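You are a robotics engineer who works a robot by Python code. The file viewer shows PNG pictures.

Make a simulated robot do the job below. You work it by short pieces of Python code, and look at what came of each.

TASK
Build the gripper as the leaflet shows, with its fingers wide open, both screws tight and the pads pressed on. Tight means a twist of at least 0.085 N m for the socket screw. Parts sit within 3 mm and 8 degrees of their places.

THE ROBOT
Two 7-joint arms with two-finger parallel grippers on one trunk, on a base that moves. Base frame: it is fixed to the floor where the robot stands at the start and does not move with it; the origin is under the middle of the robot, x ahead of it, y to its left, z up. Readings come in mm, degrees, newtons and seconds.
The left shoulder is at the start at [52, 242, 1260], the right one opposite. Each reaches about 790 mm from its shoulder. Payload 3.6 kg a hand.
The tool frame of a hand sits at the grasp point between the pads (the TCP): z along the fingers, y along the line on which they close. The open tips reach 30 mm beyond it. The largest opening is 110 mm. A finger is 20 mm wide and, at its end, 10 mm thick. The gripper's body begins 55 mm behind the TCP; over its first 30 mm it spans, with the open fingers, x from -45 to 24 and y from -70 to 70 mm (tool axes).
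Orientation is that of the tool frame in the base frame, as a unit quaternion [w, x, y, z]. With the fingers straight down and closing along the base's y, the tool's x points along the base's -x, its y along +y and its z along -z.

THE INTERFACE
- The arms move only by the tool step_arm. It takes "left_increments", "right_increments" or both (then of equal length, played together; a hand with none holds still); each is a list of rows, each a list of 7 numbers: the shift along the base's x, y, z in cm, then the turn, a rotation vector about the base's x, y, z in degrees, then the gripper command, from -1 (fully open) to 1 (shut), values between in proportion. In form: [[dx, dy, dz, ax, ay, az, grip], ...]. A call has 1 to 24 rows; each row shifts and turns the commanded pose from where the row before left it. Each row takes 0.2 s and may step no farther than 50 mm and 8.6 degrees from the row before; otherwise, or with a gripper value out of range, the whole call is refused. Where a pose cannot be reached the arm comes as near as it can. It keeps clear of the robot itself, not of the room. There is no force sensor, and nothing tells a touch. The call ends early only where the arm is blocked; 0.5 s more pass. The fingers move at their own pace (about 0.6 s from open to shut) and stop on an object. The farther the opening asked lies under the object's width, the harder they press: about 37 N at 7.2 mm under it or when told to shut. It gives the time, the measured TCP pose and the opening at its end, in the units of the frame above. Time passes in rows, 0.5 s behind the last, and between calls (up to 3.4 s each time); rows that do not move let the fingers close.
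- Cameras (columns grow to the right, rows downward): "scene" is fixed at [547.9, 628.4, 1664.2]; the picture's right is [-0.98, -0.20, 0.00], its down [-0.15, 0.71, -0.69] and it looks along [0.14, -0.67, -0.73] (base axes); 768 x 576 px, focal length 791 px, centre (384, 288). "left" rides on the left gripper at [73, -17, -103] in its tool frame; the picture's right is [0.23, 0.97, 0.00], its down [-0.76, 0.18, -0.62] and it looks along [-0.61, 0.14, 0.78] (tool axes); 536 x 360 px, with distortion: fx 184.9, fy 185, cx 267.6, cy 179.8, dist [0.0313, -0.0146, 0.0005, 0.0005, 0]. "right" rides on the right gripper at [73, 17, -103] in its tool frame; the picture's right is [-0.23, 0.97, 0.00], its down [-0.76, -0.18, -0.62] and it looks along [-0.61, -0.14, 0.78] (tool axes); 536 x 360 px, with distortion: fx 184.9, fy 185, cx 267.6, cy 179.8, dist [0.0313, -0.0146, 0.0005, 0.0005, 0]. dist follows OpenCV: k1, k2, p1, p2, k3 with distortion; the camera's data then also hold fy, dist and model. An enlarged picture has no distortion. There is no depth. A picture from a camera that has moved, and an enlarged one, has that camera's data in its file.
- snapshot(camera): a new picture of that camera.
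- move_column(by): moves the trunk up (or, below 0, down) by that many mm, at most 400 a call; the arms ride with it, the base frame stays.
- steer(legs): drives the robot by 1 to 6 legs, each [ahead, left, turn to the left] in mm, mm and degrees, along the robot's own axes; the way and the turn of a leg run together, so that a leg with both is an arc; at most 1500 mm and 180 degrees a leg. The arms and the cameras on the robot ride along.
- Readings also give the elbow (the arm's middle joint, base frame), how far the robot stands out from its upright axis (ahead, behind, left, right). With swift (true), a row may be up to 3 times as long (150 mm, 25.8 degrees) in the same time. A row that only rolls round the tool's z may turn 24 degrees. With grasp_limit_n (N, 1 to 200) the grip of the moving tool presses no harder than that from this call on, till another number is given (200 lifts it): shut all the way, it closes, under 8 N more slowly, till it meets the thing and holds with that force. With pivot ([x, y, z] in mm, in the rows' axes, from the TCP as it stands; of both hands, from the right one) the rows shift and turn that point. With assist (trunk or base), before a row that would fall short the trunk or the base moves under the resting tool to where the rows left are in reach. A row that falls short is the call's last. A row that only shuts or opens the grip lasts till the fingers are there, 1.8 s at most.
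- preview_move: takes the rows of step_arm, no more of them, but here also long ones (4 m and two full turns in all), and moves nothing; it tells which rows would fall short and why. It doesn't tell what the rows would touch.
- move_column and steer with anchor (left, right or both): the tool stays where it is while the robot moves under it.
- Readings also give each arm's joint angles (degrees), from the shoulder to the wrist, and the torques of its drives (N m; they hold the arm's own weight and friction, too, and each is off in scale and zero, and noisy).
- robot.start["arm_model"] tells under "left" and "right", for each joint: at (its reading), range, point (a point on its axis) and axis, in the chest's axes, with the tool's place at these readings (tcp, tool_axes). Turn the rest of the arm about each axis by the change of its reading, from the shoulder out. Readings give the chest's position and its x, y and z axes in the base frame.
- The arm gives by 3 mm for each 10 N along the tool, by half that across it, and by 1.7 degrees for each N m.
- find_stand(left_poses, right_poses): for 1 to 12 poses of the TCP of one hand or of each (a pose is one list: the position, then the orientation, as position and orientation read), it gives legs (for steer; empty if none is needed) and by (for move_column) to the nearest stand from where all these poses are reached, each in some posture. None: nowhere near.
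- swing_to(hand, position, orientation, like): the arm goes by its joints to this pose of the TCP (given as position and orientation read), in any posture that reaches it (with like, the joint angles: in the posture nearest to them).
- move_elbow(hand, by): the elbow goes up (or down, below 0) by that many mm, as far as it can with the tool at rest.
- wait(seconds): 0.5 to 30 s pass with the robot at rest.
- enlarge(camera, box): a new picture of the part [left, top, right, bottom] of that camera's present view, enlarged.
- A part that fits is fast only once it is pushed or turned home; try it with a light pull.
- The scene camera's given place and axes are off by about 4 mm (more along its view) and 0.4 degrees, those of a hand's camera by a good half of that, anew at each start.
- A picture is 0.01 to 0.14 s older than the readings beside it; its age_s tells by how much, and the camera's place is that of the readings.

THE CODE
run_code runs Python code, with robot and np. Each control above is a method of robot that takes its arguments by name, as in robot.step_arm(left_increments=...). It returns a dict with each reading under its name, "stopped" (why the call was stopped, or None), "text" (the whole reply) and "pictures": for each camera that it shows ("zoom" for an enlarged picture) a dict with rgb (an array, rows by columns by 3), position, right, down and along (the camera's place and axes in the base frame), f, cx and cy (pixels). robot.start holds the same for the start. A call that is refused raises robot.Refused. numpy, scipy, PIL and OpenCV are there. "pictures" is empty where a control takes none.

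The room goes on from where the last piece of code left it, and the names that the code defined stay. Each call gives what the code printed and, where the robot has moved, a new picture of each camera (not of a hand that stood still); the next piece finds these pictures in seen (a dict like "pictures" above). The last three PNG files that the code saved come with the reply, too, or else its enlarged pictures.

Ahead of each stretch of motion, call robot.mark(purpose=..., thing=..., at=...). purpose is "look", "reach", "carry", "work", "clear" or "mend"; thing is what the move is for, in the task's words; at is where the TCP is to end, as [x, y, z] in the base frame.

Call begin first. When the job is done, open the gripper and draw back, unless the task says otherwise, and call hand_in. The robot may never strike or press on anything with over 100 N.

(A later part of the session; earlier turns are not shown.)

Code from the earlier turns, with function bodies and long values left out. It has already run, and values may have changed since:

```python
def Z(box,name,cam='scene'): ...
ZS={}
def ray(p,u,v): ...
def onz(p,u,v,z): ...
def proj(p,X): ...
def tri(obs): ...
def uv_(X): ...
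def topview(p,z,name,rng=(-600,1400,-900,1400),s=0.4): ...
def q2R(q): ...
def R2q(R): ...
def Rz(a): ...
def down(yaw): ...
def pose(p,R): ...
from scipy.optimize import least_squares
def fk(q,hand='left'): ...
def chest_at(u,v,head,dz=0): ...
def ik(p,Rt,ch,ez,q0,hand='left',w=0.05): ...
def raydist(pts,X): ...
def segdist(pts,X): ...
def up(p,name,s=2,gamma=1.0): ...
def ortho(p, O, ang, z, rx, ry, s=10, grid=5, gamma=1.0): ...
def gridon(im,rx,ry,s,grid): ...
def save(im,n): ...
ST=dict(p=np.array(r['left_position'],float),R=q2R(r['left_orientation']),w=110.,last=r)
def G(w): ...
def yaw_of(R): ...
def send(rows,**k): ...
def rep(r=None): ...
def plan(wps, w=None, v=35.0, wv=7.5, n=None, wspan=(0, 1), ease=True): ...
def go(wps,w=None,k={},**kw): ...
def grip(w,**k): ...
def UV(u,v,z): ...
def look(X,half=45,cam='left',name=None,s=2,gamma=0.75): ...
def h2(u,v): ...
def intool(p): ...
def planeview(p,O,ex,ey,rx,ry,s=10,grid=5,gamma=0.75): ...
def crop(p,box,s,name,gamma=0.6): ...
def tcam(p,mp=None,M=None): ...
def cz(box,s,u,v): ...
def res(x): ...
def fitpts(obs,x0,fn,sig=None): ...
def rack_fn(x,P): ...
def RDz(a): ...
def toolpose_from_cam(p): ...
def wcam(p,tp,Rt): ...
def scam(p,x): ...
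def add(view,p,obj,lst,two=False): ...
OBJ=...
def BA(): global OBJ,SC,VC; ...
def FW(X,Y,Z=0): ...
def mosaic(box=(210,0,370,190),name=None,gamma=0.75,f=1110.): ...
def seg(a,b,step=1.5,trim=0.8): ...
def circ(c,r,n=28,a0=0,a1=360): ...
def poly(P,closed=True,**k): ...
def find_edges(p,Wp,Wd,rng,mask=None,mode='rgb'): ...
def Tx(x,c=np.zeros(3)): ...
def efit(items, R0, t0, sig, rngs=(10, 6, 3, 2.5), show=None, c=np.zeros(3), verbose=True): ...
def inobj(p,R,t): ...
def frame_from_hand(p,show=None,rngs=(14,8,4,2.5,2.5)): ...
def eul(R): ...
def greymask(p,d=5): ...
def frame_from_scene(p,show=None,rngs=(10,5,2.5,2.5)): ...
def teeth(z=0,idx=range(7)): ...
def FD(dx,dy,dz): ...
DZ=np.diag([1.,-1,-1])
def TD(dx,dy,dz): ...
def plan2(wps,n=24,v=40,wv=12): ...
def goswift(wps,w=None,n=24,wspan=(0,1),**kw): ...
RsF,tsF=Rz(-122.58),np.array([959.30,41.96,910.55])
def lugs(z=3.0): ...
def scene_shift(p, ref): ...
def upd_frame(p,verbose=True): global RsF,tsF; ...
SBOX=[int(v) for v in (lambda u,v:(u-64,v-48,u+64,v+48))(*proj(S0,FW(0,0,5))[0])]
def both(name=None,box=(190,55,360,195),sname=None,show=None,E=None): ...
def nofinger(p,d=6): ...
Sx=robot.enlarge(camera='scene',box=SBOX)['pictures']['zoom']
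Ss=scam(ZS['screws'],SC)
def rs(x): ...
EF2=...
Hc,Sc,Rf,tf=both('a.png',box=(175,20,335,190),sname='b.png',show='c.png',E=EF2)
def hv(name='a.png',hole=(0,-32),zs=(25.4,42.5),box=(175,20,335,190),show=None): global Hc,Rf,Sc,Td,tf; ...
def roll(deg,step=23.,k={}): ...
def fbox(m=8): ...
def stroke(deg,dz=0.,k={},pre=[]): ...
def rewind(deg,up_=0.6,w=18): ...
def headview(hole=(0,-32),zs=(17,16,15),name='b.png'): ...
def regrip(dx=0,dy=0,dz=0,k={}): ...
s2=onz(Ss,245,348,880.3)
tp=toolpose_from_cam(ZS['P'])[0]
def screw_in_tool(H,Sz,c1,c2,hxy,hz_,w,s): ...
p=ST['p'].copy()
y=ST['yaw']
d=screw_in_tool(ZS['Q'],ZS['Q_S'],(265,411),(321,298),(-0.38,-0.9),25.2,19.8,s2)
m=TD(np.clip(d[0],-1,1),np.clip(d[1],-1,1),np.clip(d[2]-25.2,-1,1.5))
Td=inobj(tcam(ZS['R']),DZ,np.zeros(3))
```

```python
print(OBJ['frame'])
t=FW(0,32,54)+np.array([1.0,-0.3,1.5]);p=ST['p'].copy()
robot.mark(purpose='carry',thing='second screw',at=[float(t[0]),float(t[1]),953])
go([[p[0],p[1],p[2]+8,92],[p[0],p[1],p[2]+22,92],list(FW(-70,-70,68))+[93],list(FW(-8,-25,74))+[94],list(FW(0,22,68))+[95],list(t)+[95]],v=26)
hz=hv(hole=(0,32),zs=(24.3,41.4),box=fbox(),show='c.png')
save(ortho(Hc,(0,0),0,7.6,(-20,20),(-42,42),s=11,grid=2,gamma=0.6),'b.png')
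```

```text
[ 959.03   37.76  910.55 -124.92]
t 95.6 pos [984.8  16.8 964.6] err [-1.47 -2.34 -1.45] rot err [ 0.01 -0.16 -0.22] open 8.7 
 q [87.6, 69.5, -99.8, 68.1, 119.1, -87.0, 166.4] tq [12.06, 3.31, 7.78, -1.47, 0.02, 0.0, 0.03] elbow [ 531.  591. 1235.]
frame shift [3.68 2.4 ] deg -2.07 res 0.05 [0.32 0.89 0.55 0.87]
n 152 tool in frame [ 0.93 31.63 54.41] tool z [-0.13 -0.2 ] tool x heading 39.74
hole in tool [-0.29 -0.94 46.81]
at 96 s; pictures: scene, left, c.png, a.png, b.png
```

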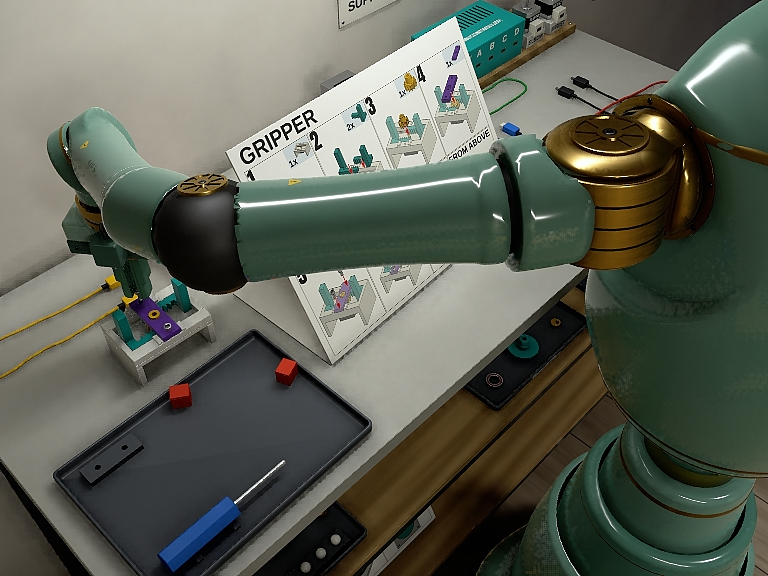

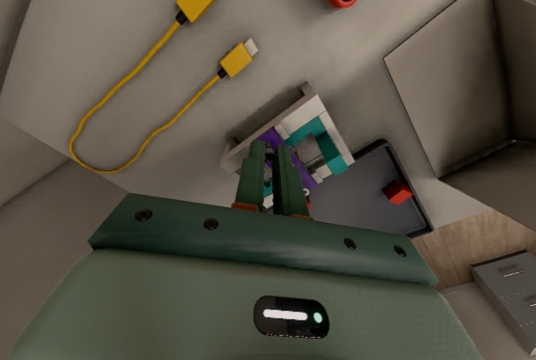

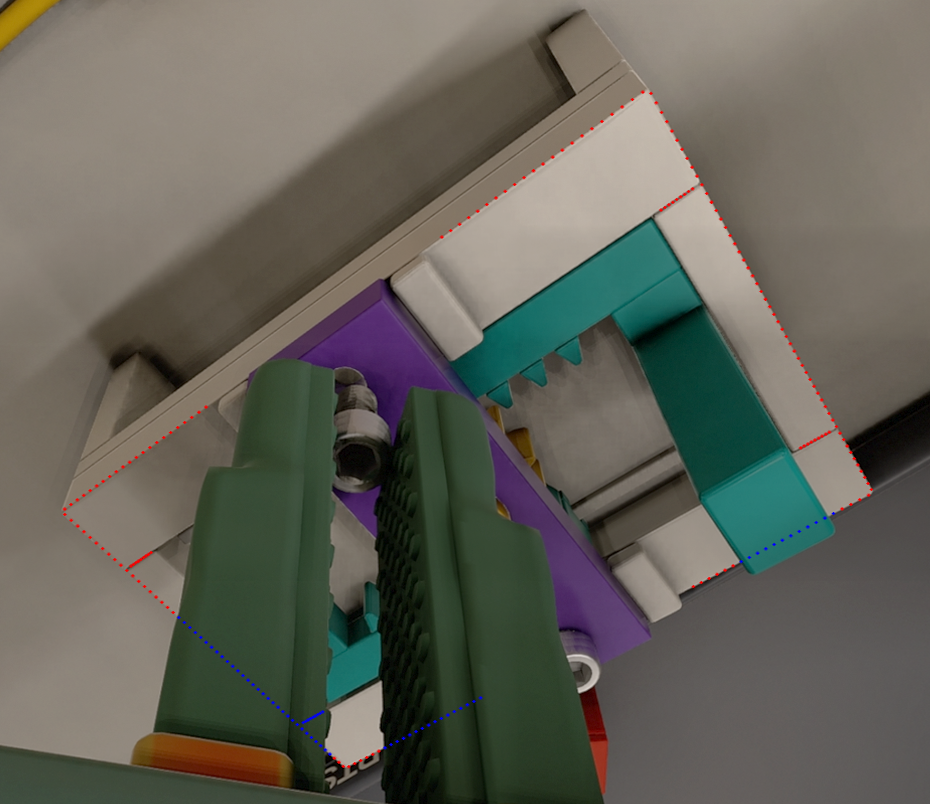

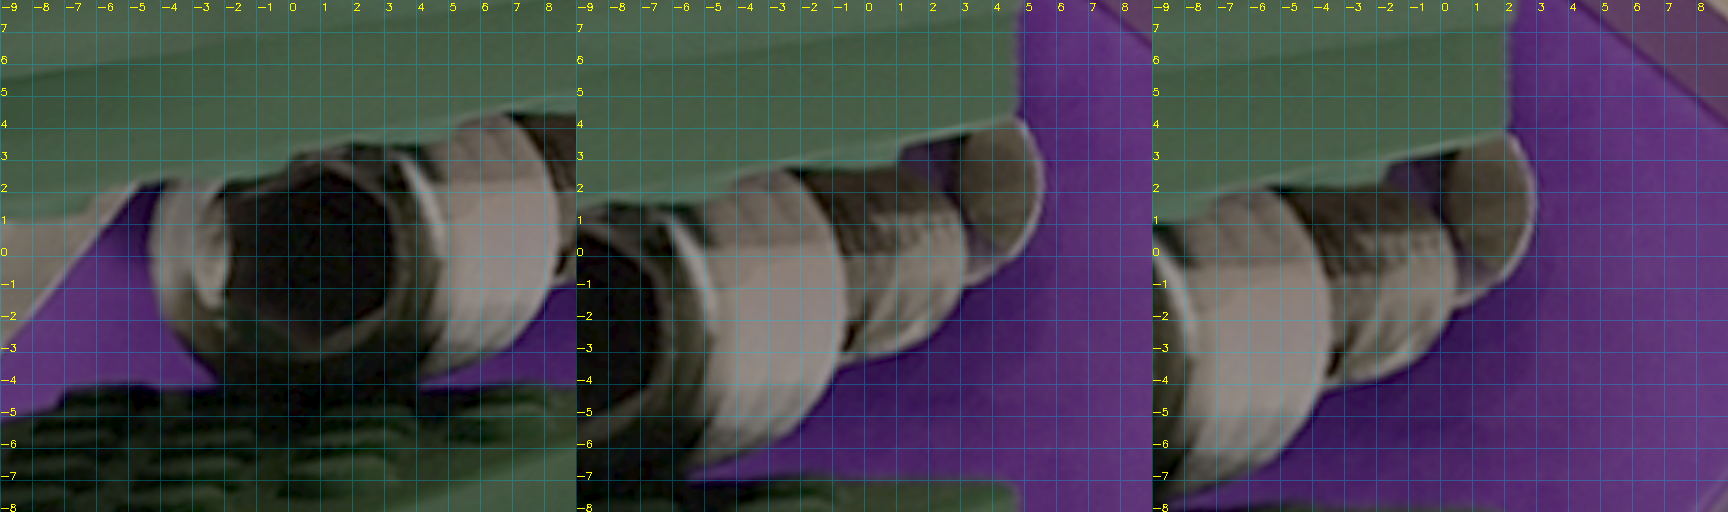

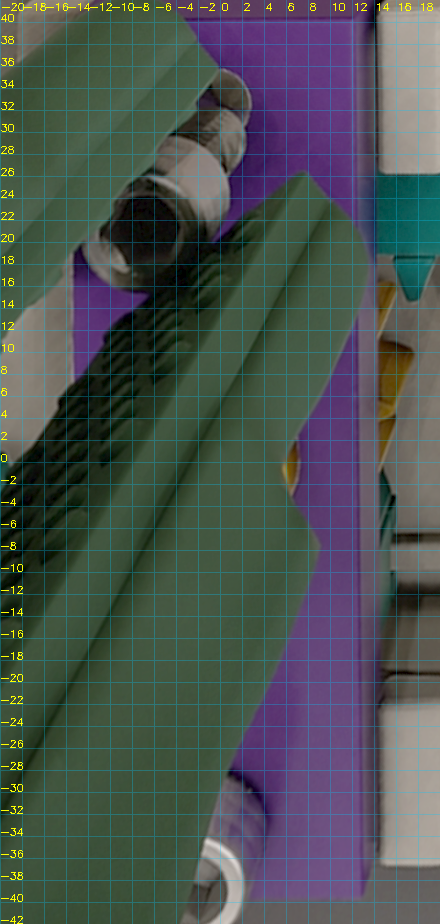

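```python
p=ST['p'].copy();y=ST['yaw']
go([list(p+TD(-0.7,-1.45,1.5))+[y],list(p+TD(-0.7,-1.45,3.4))+[y]],n=3,v=2)
hz=hv(hole=(0,32),zs=(24.3,41.4),box=fbox())
up(Sc,'b.png',1,0.7)
```

```text
t 96.5 pos [984.8  18.8 962.3] err [-2.85 -1.16 -0.35] rot err [ 0.01 -0.16 -0.22] open 8.7 
 q [86.8, 69.1, -99.7, 66.9, 119.2, -86.3, 165.3] tq [12.13, 3.03, 7.5, -1.74, 0.02, -0.01, 0.02] elbow [ 534.  586. 1234.]
frame shift [3.68 2.4 ] deg -2.07 res 0.05 [0.32 0.89 0.57 0.86]
n 142 tool in frame [-2.   32.03 50.31] tool z [-0.04 -0.13] tool x heading 39.75
hole in tool [ 1.6   1.24 42.71]
at 97 s; pictures: scene, left, a.png, b.png
```

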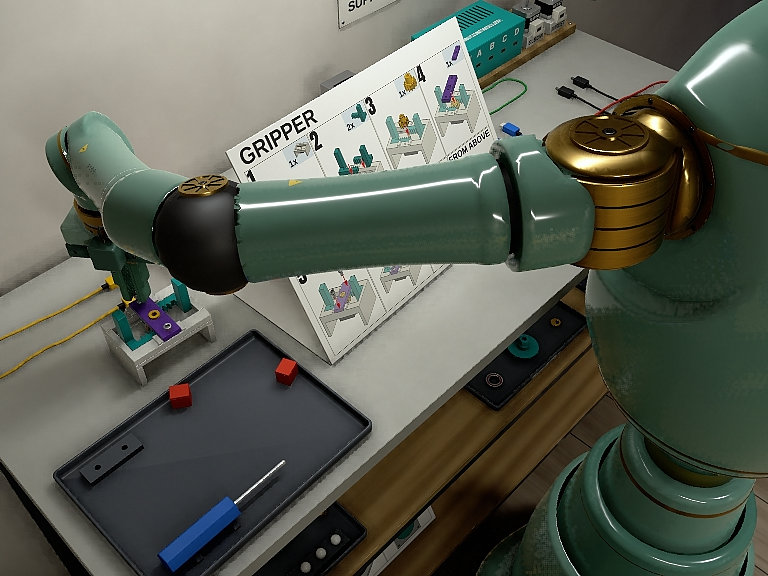

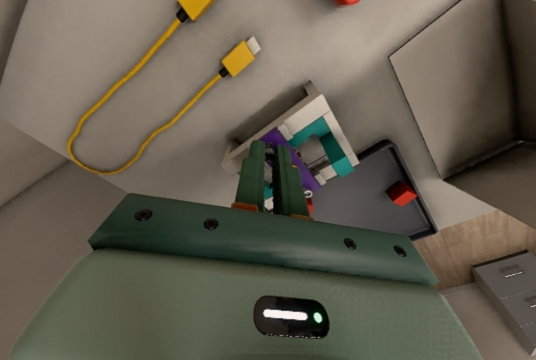

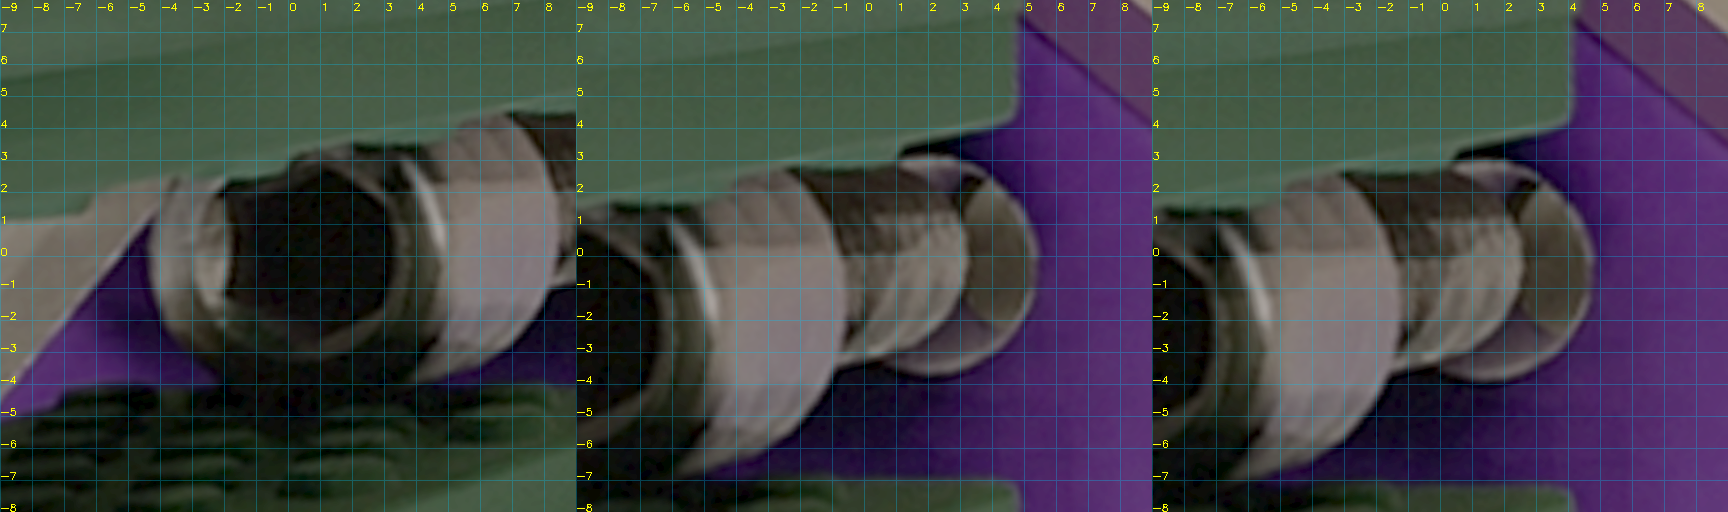

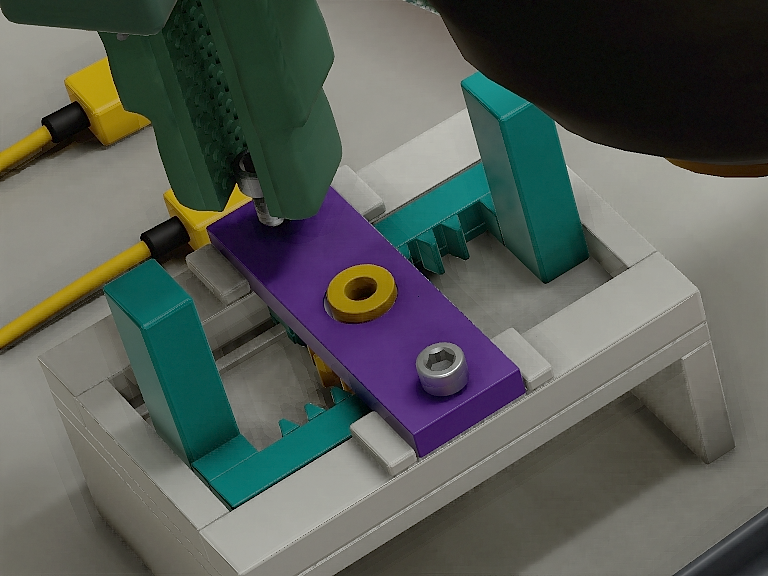

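```python
p=ST['p'].copy();y=ST['yaw']
go([list(p+TD(0.9,0.45,0.2))+[y],list(p+TD(0.9,0.5,2.2))+[y]],n=3,v=1)
hz=hv(hole=(0,32),zs=(24.3,41.4),box=fbox())
up(Sc,'b.png',1,0.7)
```

```text
t 97.3 pos [986.6  18.3 959.2] err [-0.63 -0.72 -1.25] rot err [ 0.01 -0.16 -0.22] open 8.7 
 q [86.6, 68.9, -99.7, 66.8, 119.1, -86.1, 165.2] tq [12.42, 2.98, 7.59, -1.52, 0.02, 0.02, -0.01] elbow [ 534.  588. 1233.]
frame shift [3.68 2.4 ] deg -2.07 res 0.05 [0.33 0.89 0.58 0.86]
n 141 tool in frame [-1.44 32.05 48.47] tool z [-0.07 -0.24] tool x heading 39.76
hole in tool [ 1.22  0.86 40.87]
at 97 s; pictures: scene, a.png, b.png
```

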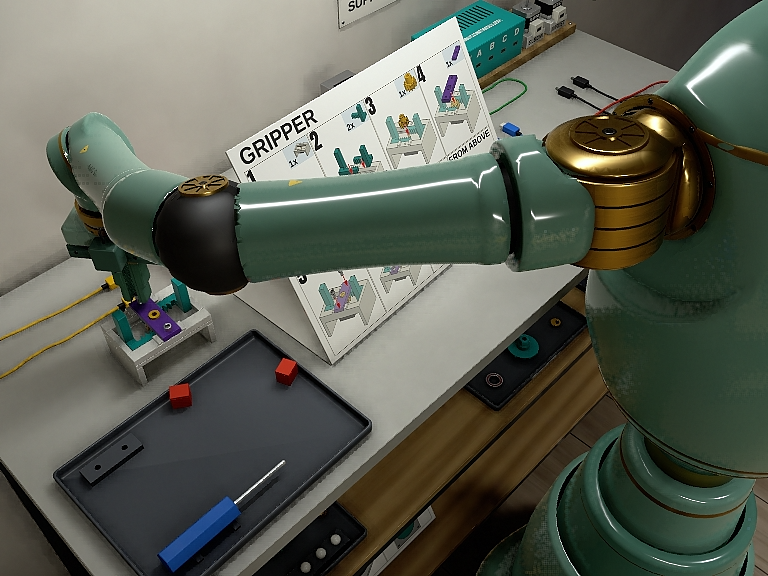

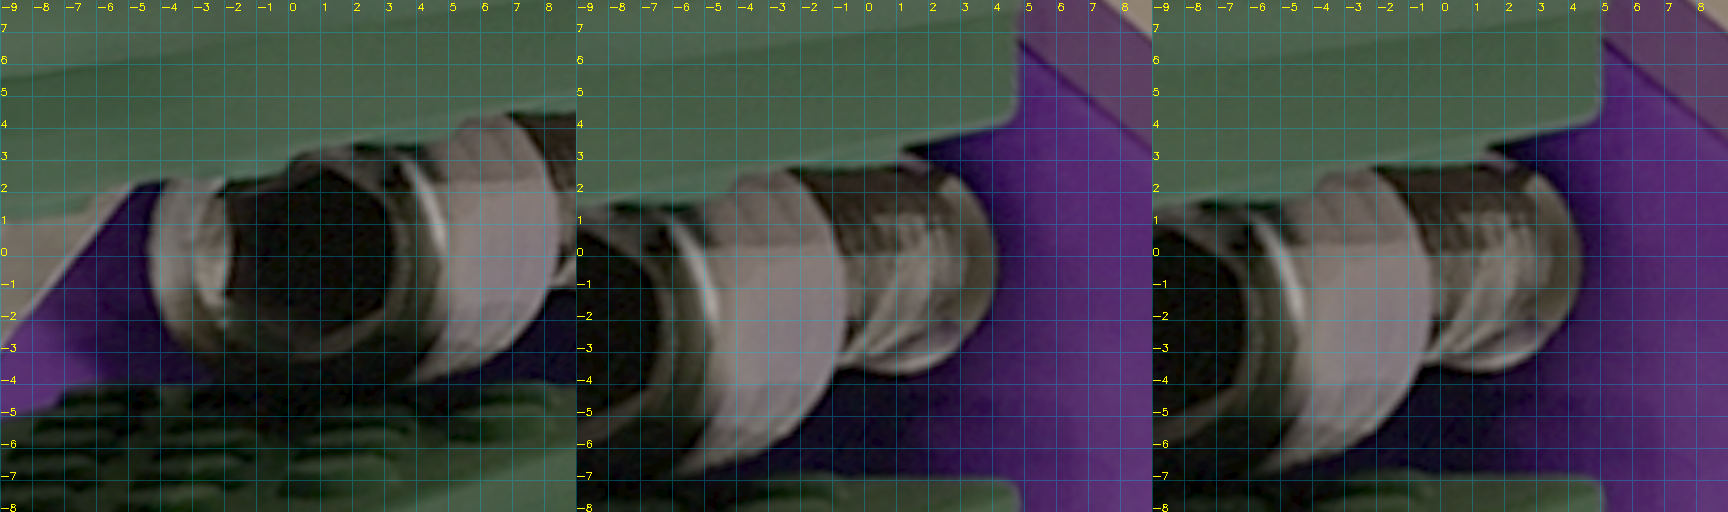

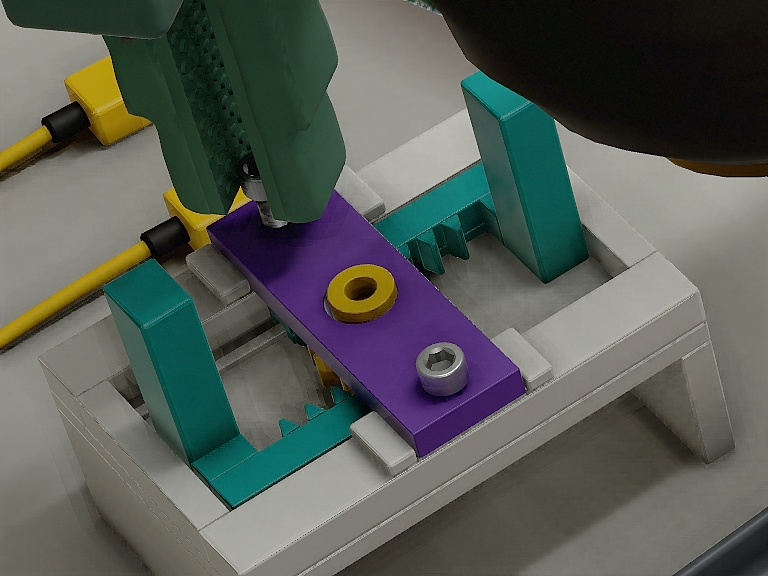

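```python
p=ST['p'].copy();y=ST['yaw']
go([list(p+TD(0.85,0.75,2.2))+[y],list(p+TD(0.85,0.75,7.0))+[y]],n=4,v=2)
hz=hv(hole=(0,32),zs=(24.3,30.3),box=fbox());headview((0,32),(18.6,18.1,17.6),'c.png')
up(Sc,'b.png',1,0.7)
```

```text
t 98.4 pos [985.3  19.8 953.2] err [-1.26  1.69 -0.25] rot err [ 0.17 -0.15 -0.22] open 8.7 
 q [85.8, 68.7, -99.8, 66.6, 118.8, -85.1, 165.0] tq [11.92, 2.66, 7.38, -1.71, 0.04, 0.04, -0.05] elbow [ 537.  588. 1230.]
frame shift [3.88 1.64] deg -2.37 res 0.35 [0.34 0.89 0.62 0.88]
n 141 tool in frame [-0.38 31.82 41.93] tool z [-0.17 -0.46] tool x heading 39.93
hole in tool [ 0.67 -0.04 34.33]
at 98 s; pictures: scene, left, a.png, c.png, b.png
```

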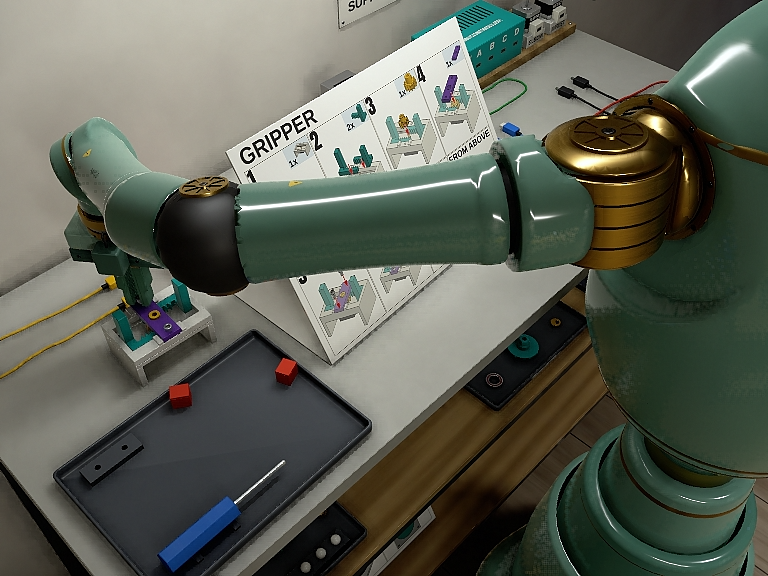

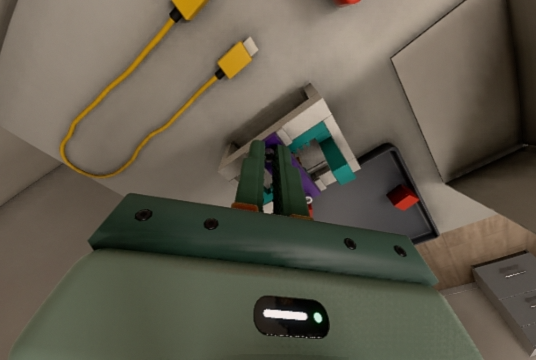

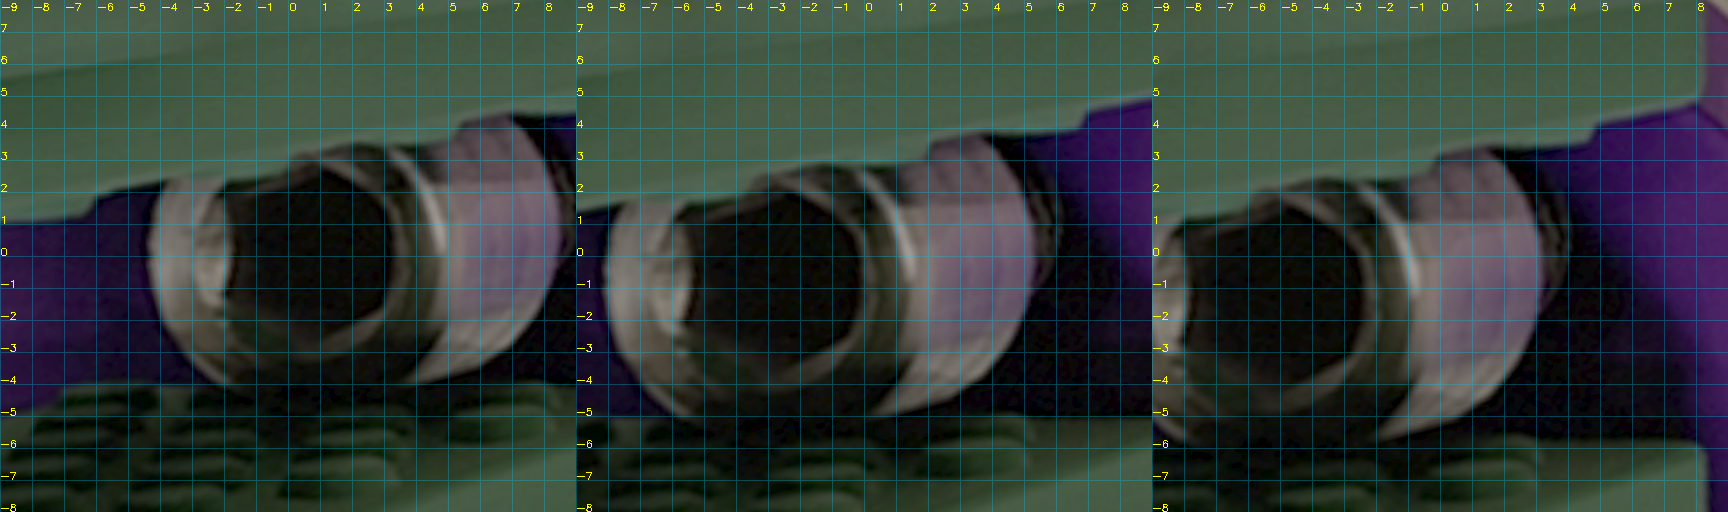

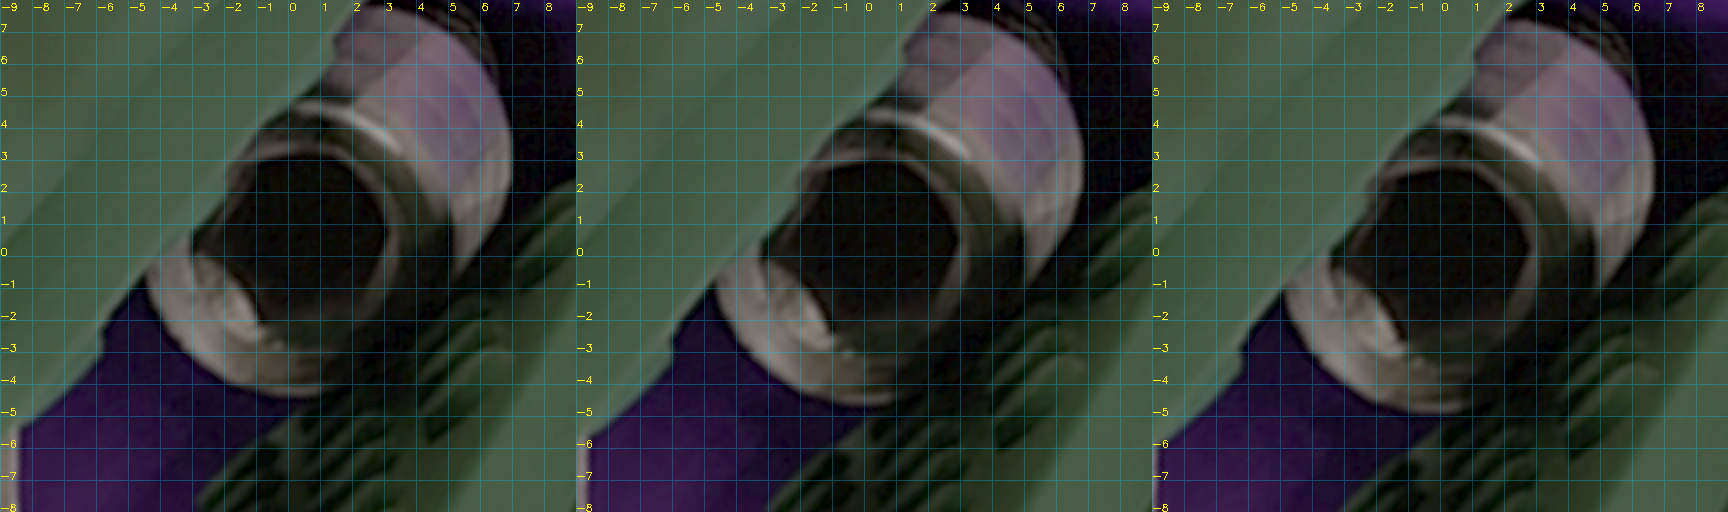

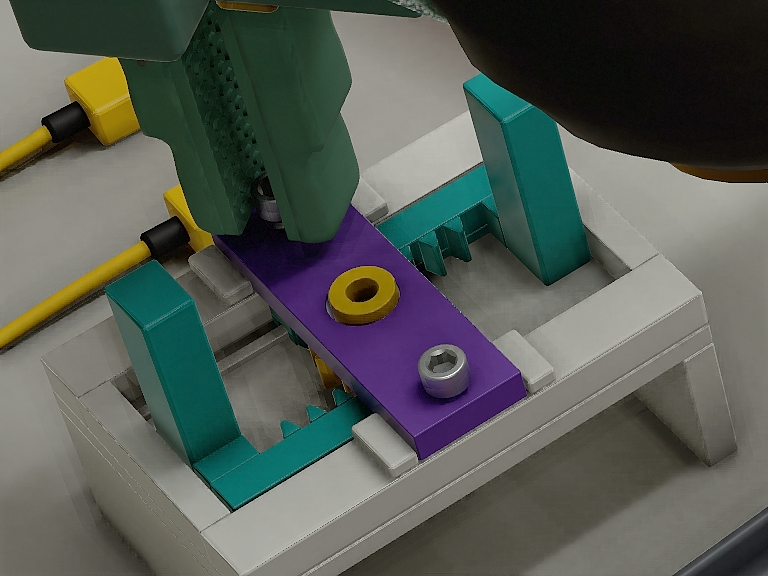

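```python
robot.mark(purpose='work',thing='second screw',at=[float(v) for v in ST['p']])
stroke(-327,1.3)
H2=(0,32)
hz=hv(hole=H2,zs=(24.1,30.1),box=fbox());headview(H2,(17.6,17.1,16.6),'c.png')
up(Sc,'b.png',1,0.7)
```

```text
t 101.9 pos [985.9  17.4 953.2] err [-0.66 -0.71  1.05] rot err [-0.1   0.05 -0.62] open 8.7 
 q [66.8, 67.8, -70.8, 66.0, 112.0, -94.7, -159.1] tq [10.38, 7.21, 6.78, -0.89, -0.02, -0.15, -0.04] elbow [ 528.  589. 1198.]
frame shift [3.86 2.43] deg -2.75 res 0.38 [0.33 0.86 0.62 0.76]
n 117 tool in frame [-0.16 31.69 41.09] tool z [ 0.21 -0.41] tool x heading 73.46
hole in tool [ 0.54 -0.12 33.49]
at 102 s; pictures: scene, left, a.png, c.png, b.png
```

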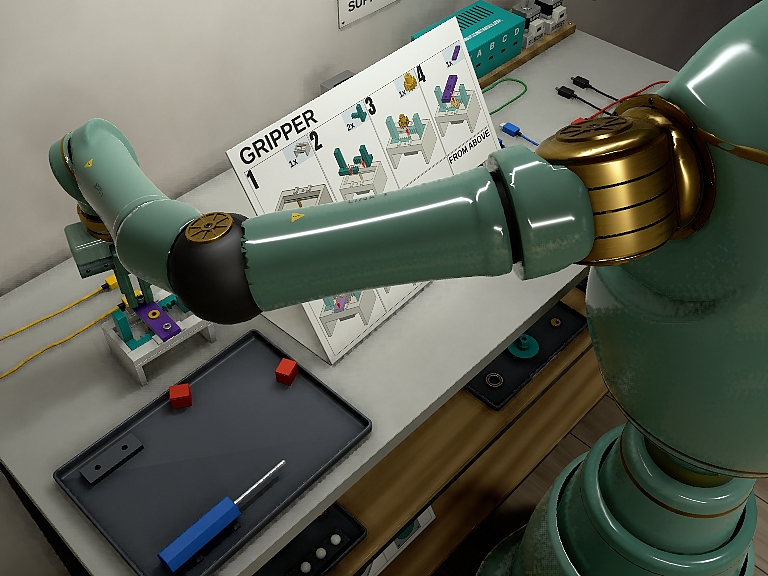

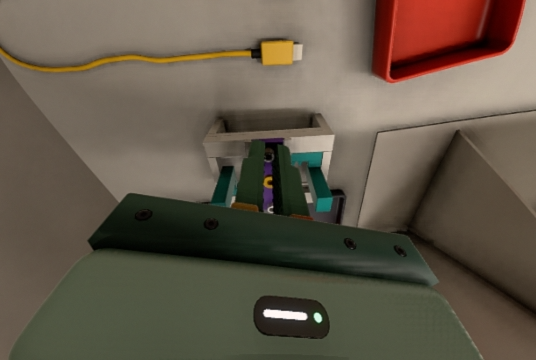

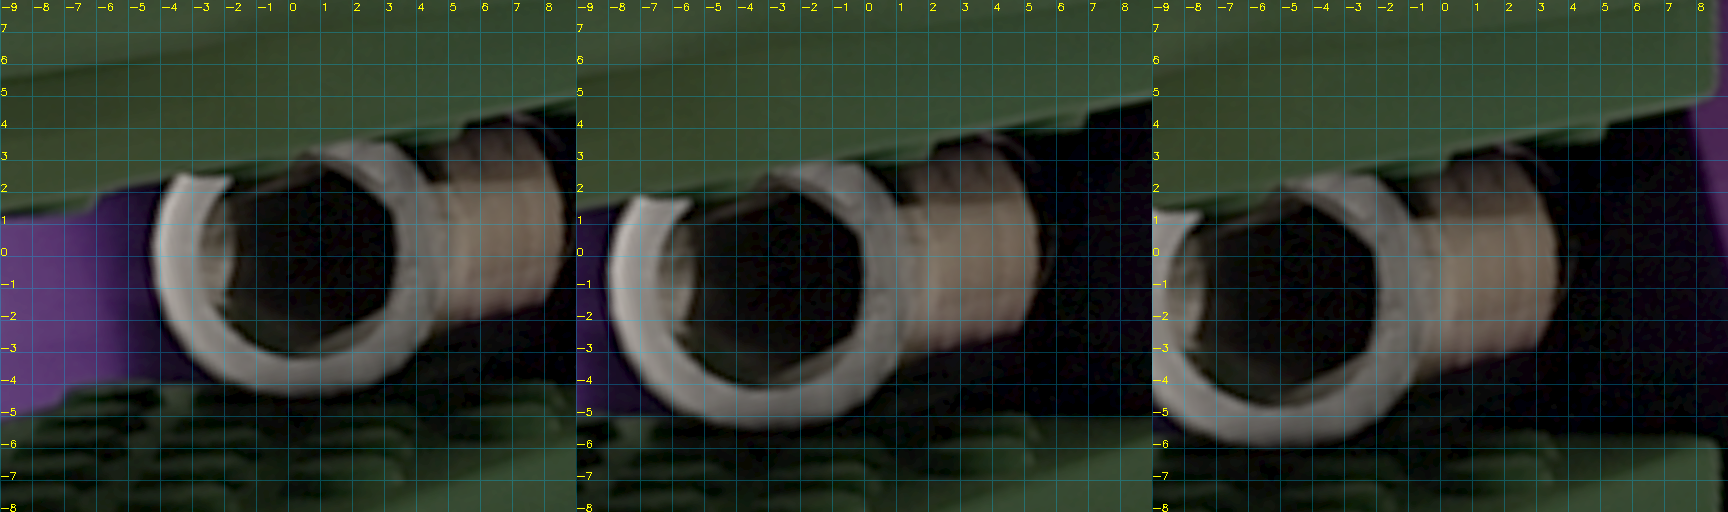

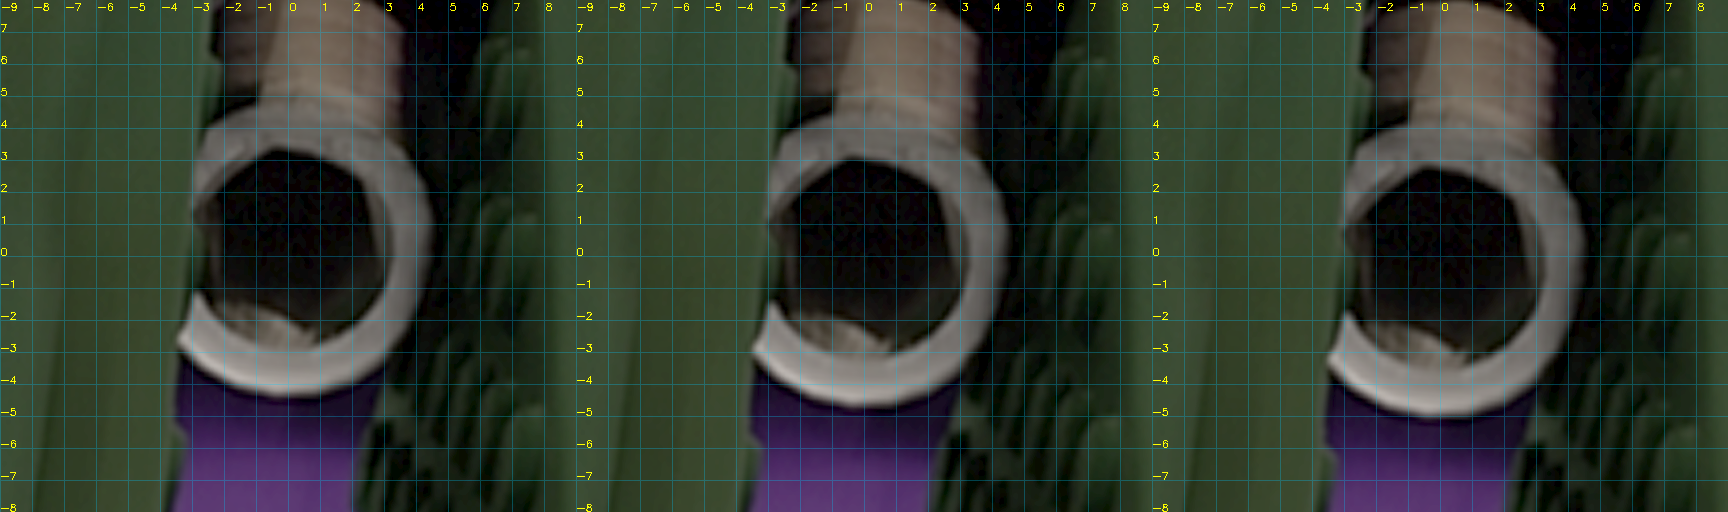

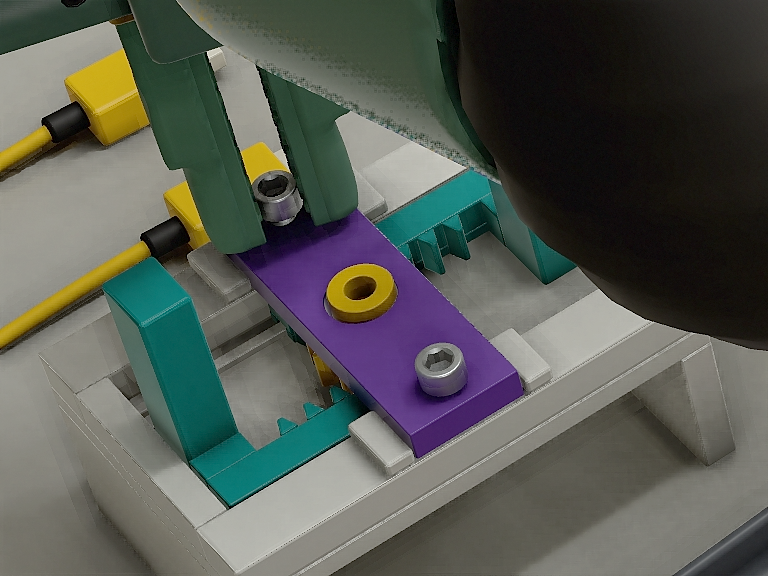

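```python
def cycle(hole,deg=326,zs=(16.5,16,15.5),up_=0.8,ztarget=40.3):
    global hz
    rewind(deg,up_,17)
    hz=hv(hole=hole,zs=(23.5,29.5),box=fbox())
    e=hz[:2]-[0.2,0];z=hz[2]+7.6
    if np.abs(e).max()>2 or abs(z-ztarget)>2.5: print('off',e,z);return False
    c=np.where(np.abs(e)>0.5,e*0.7,0);cz_=(z-ztarget)*0.7 if abs(z-ztarget)>0.7 else 0
    stroke(-deg,0.9,pre=regrip(c[0],c[1],cz_))
    hz=hv(hole=hole,zs=(24,30),box=fbox());headview(hole,zs,'c.png');up(Sc,'b.png',1,0.7);return True
cycle(H2) and cycle(H2,zs=(15.6,15.1,14.6))
```

```text
t 105.8 pos [986.1  16.7 952.1] err [-0.46 -1.41 -0.85] rot err [ 0.08 -0.08  0.13] open 16.7 
 q [85.2, 68.2, -98.9, 66.0, 118.8, -85.6, 164.3] tq [12.29, 3.64, 7.65, -1.51, 0.16, -0.18, -0.03] elbow [ 538.  588. 1231.]
frame shift [3.87 2.41] deg -2.79 res 0.43 [0.33 0.86 0.61 0.76]
n 127 tool in frame [ 0.01 31.81 41.13] tool z [-0.31 -0.43] tool x heading 39.60
hole in tool [ 0.41 -0.24 33.53]
t 110.0 pos [985.   17.8 951.8] err [-1.56 -0.31  0.33] rot err [ 0.25  0.26 -0.21] open 8.1 
 q [68.0, 67.9, -72.9, 65.9, 112.5, -94.2, -158.9] tq [11.4, 7.97, 6.85, -0.83, 0.06, -0.25, 0.05] elbow [ 529.  588. 1200.]
frame shift [2.53 1.42] deg -3.80 res 0.12 [0.36 0.84 0.55 0.78]
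n 117 tool in frame [ 0.18 32.16 39.42] tool z [-0.1  -0.73] tool x heading 74.39
hole in tool [ 0.2  -0.19 31.82]
t 113.9 pos [985.   18.7 951.7] err [-1.56  0.59 -0.57] rot err [0.24 0.09 0.46] open 17.5 
 q [85.8, 68.4, -99.8, 66.1, 119.2, -85.3, 164.2] tq [12.97, 2.81, 7.51, -1.84, 0.16, -0.15, 0.0] elbow [ 540.  587. 1230.]
frame shift [2.49 1.42] deg -3.77 res 0.14 [0.37 0.85 0.55 0.79]
n 128 tool in frame [-0.43 32.7  40.12] tool z [-0.02 -0.6 ] tool x heading 40.49
hole in tool [ 0.11  0.56 32.52]
t 118.2 pos [985.7  18.2 949.7] err [-0.47  0.12 -1.67] rot err [ 0.1  -0.05  0.05] open 8.8 
 q [67.5, 67.7, -72.7, 65.9, 112.0, -93.6, -158.8] tq [12.13, 7.48, 7.16, -1.23, -0.06, -0.23, -0.04] elbow [ 530.  588. 1203.]
frame shift [-1.17  3.36] deg -0.52 res 0.0 [0.36 0.74 0.5  0.43]
n 27 tool in frame [ 4.24 32.15 44.68] tool z [-0.12 -0.02] tool x heading 73.28
hole in tool [-1.33 -3.95 37.09]
at 118 s; pictures: scene, a.png, c.png, b.png
```

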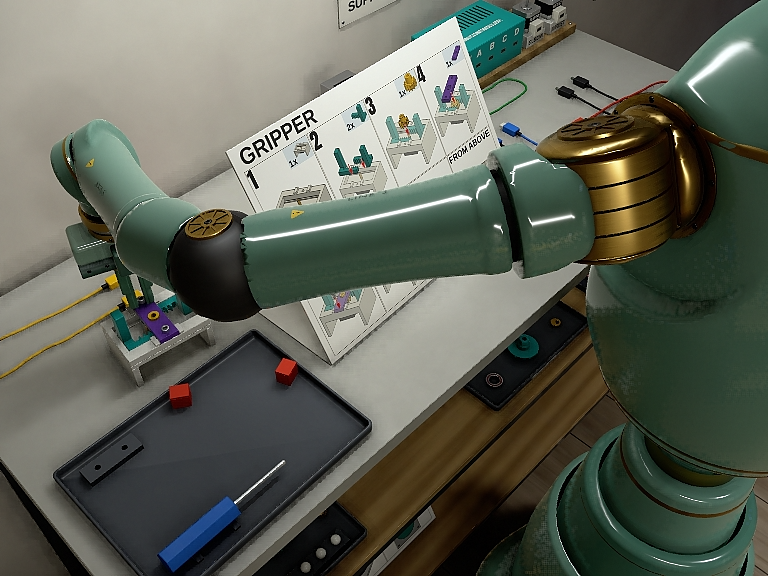

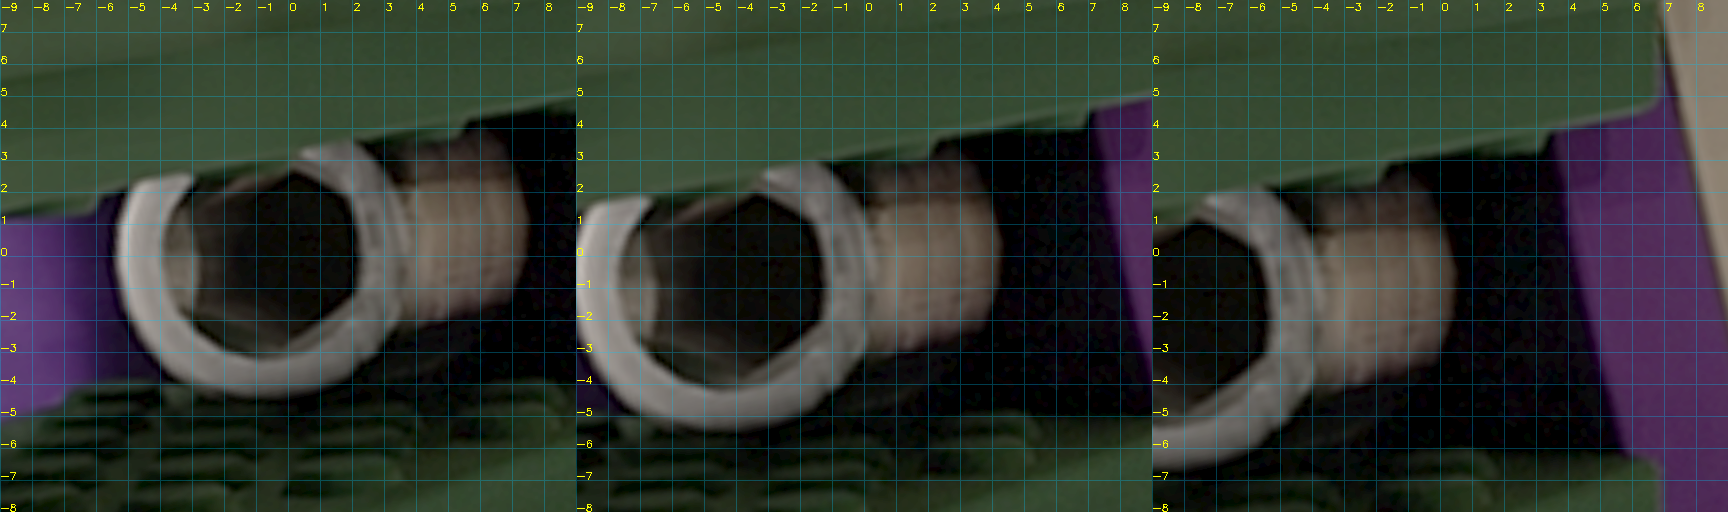

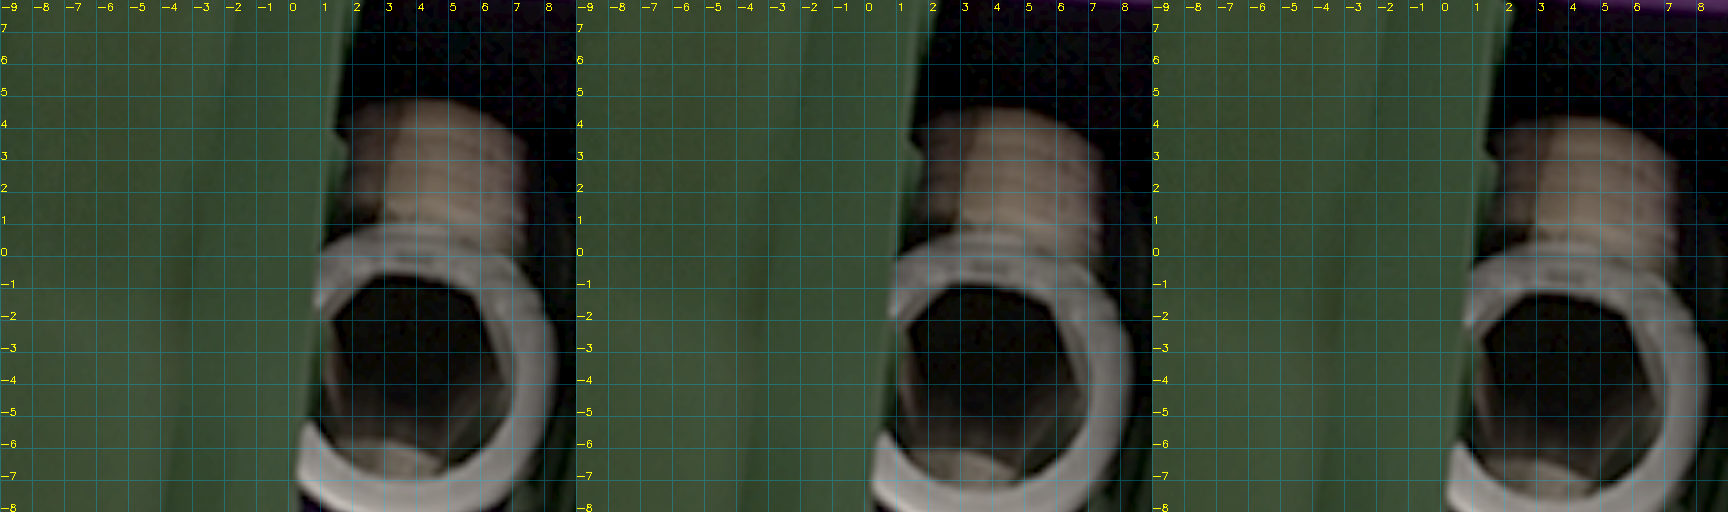

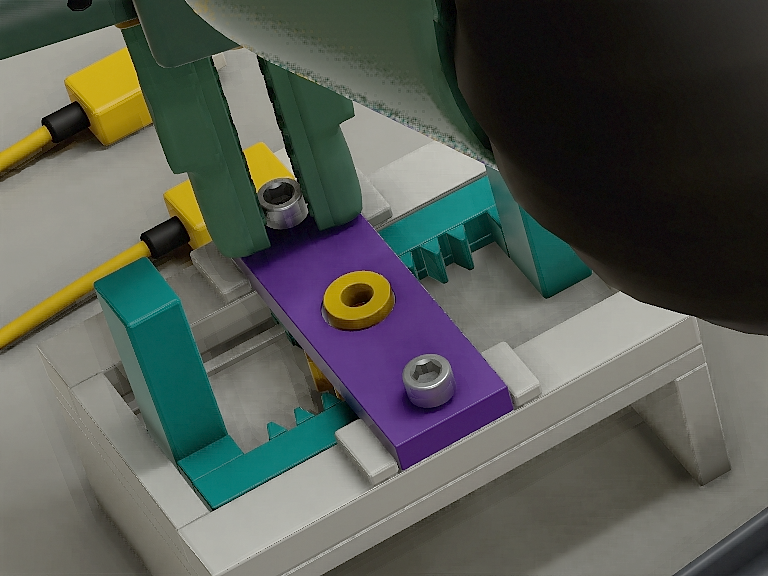

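```python
def fit_at(D,pt,z0,angs,E_=None):
    # frame point pt lies near the tool axis, frame top z0 down the tool
    E_=EF2 if E_ is None else E_;tp,Rt=toolpose_from_cam(D);T=tcam(D);m=greymask(D);best=None
    for da in angs:
      for dz in (-1.2,1.2):
        R0=Rt.T@Rz(OBJ['frame'][3]+da);t0=np.array([0,0,z0+dz])-R0@np.array([*pt,0.])
        R,t=efit([(T,E_,m,'rgb')],R0,t0,[3,3,3,.3,.3,2],(18,10,5,2.5,2.5),verbose=False)
        a,n,ok=find_edges(T,E_[:,:3]@R.T+t,E_[:,3:]@R.T,2.5,m);e=np.abs(((proj(T,E_[:,:3]@R.T+t)-a)*n).sum(1));sc=(ok&(e<1)).sum()
        if best is None or sc>best[0]: best=(sc,R,t)
    return best
def hv2(hole,z0=39.5,angs=(0,-2.5,-5,2.5),zs=(15.6,15.1,14.6),show=None,box=None):
    global Hc,Sc,Rf,tf,Td,hz,Sx,RsF,tsF
    D=mosaic(box or fbox(14));sc,Rf,tf=fit_at(D,hole,z0,angs);tp,Rt=toolpose_from_cam(D)
    if show: efit([(tcam(D),EF2,greymask(D),'rgb')],Rf,tf,[1e-3]*6,(2.5,),show=[show],verbose=False)
    hd=np.degrees(np.arctan2(Rf.T[1,0],Rf.T[0,0]));ang=(ST['yaw']+180-hd+180)%360-180
    c=tp+Rt@tf;OBJ['frame']=np.r_[c[:2],910.55,ang]
    Sx=robot.enlarge(camera='scene',box=SBOX)['pictures']['zoom']
    try:
        Rs,ts=efit([(scam(Sx,SC),EF2,greymask(Sx),'rgb')],Rz(ang),OBJ['frame'][:3],[2,2,.05,.02,.02,1],(12,6,3,2.5),verbose=False);RsF,tsF=Rs,ts
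    except Exception as e: print(e)
    Hc=inobj(tcam(D),Rf,tf);Sc=inobj(scam(Sx,SC),RsF,tsF);hz=Rf@[*hole,7.6]+tf
    print('n',sc,'tool in frame',-Rf.T@tf,'tilt',np.degrees(Rf.T[:2,2]),'frame',OBJ['frame'],'scene',tsF[:2],'%.2f'%eul(RsF)[2],'hole in tool',hz)
    headview(hole,zs,'c.png');up(Sx,'b.png',1,0.7);return hz
hv2(H2,angs=(-3,-5,-7,-9),show='a.png')
```

```text
n 107 tool in frame [ 0.3  32.8  39.26] tilt [-0.04 -0.34] frame [ 959.49   38.86  910.55 -128.81] scene [959.21  38.95] -128.75 hole in tool [-0.66 -0.13 31.67]
at 118 s; pictures: a.png, c.png, b.png
```

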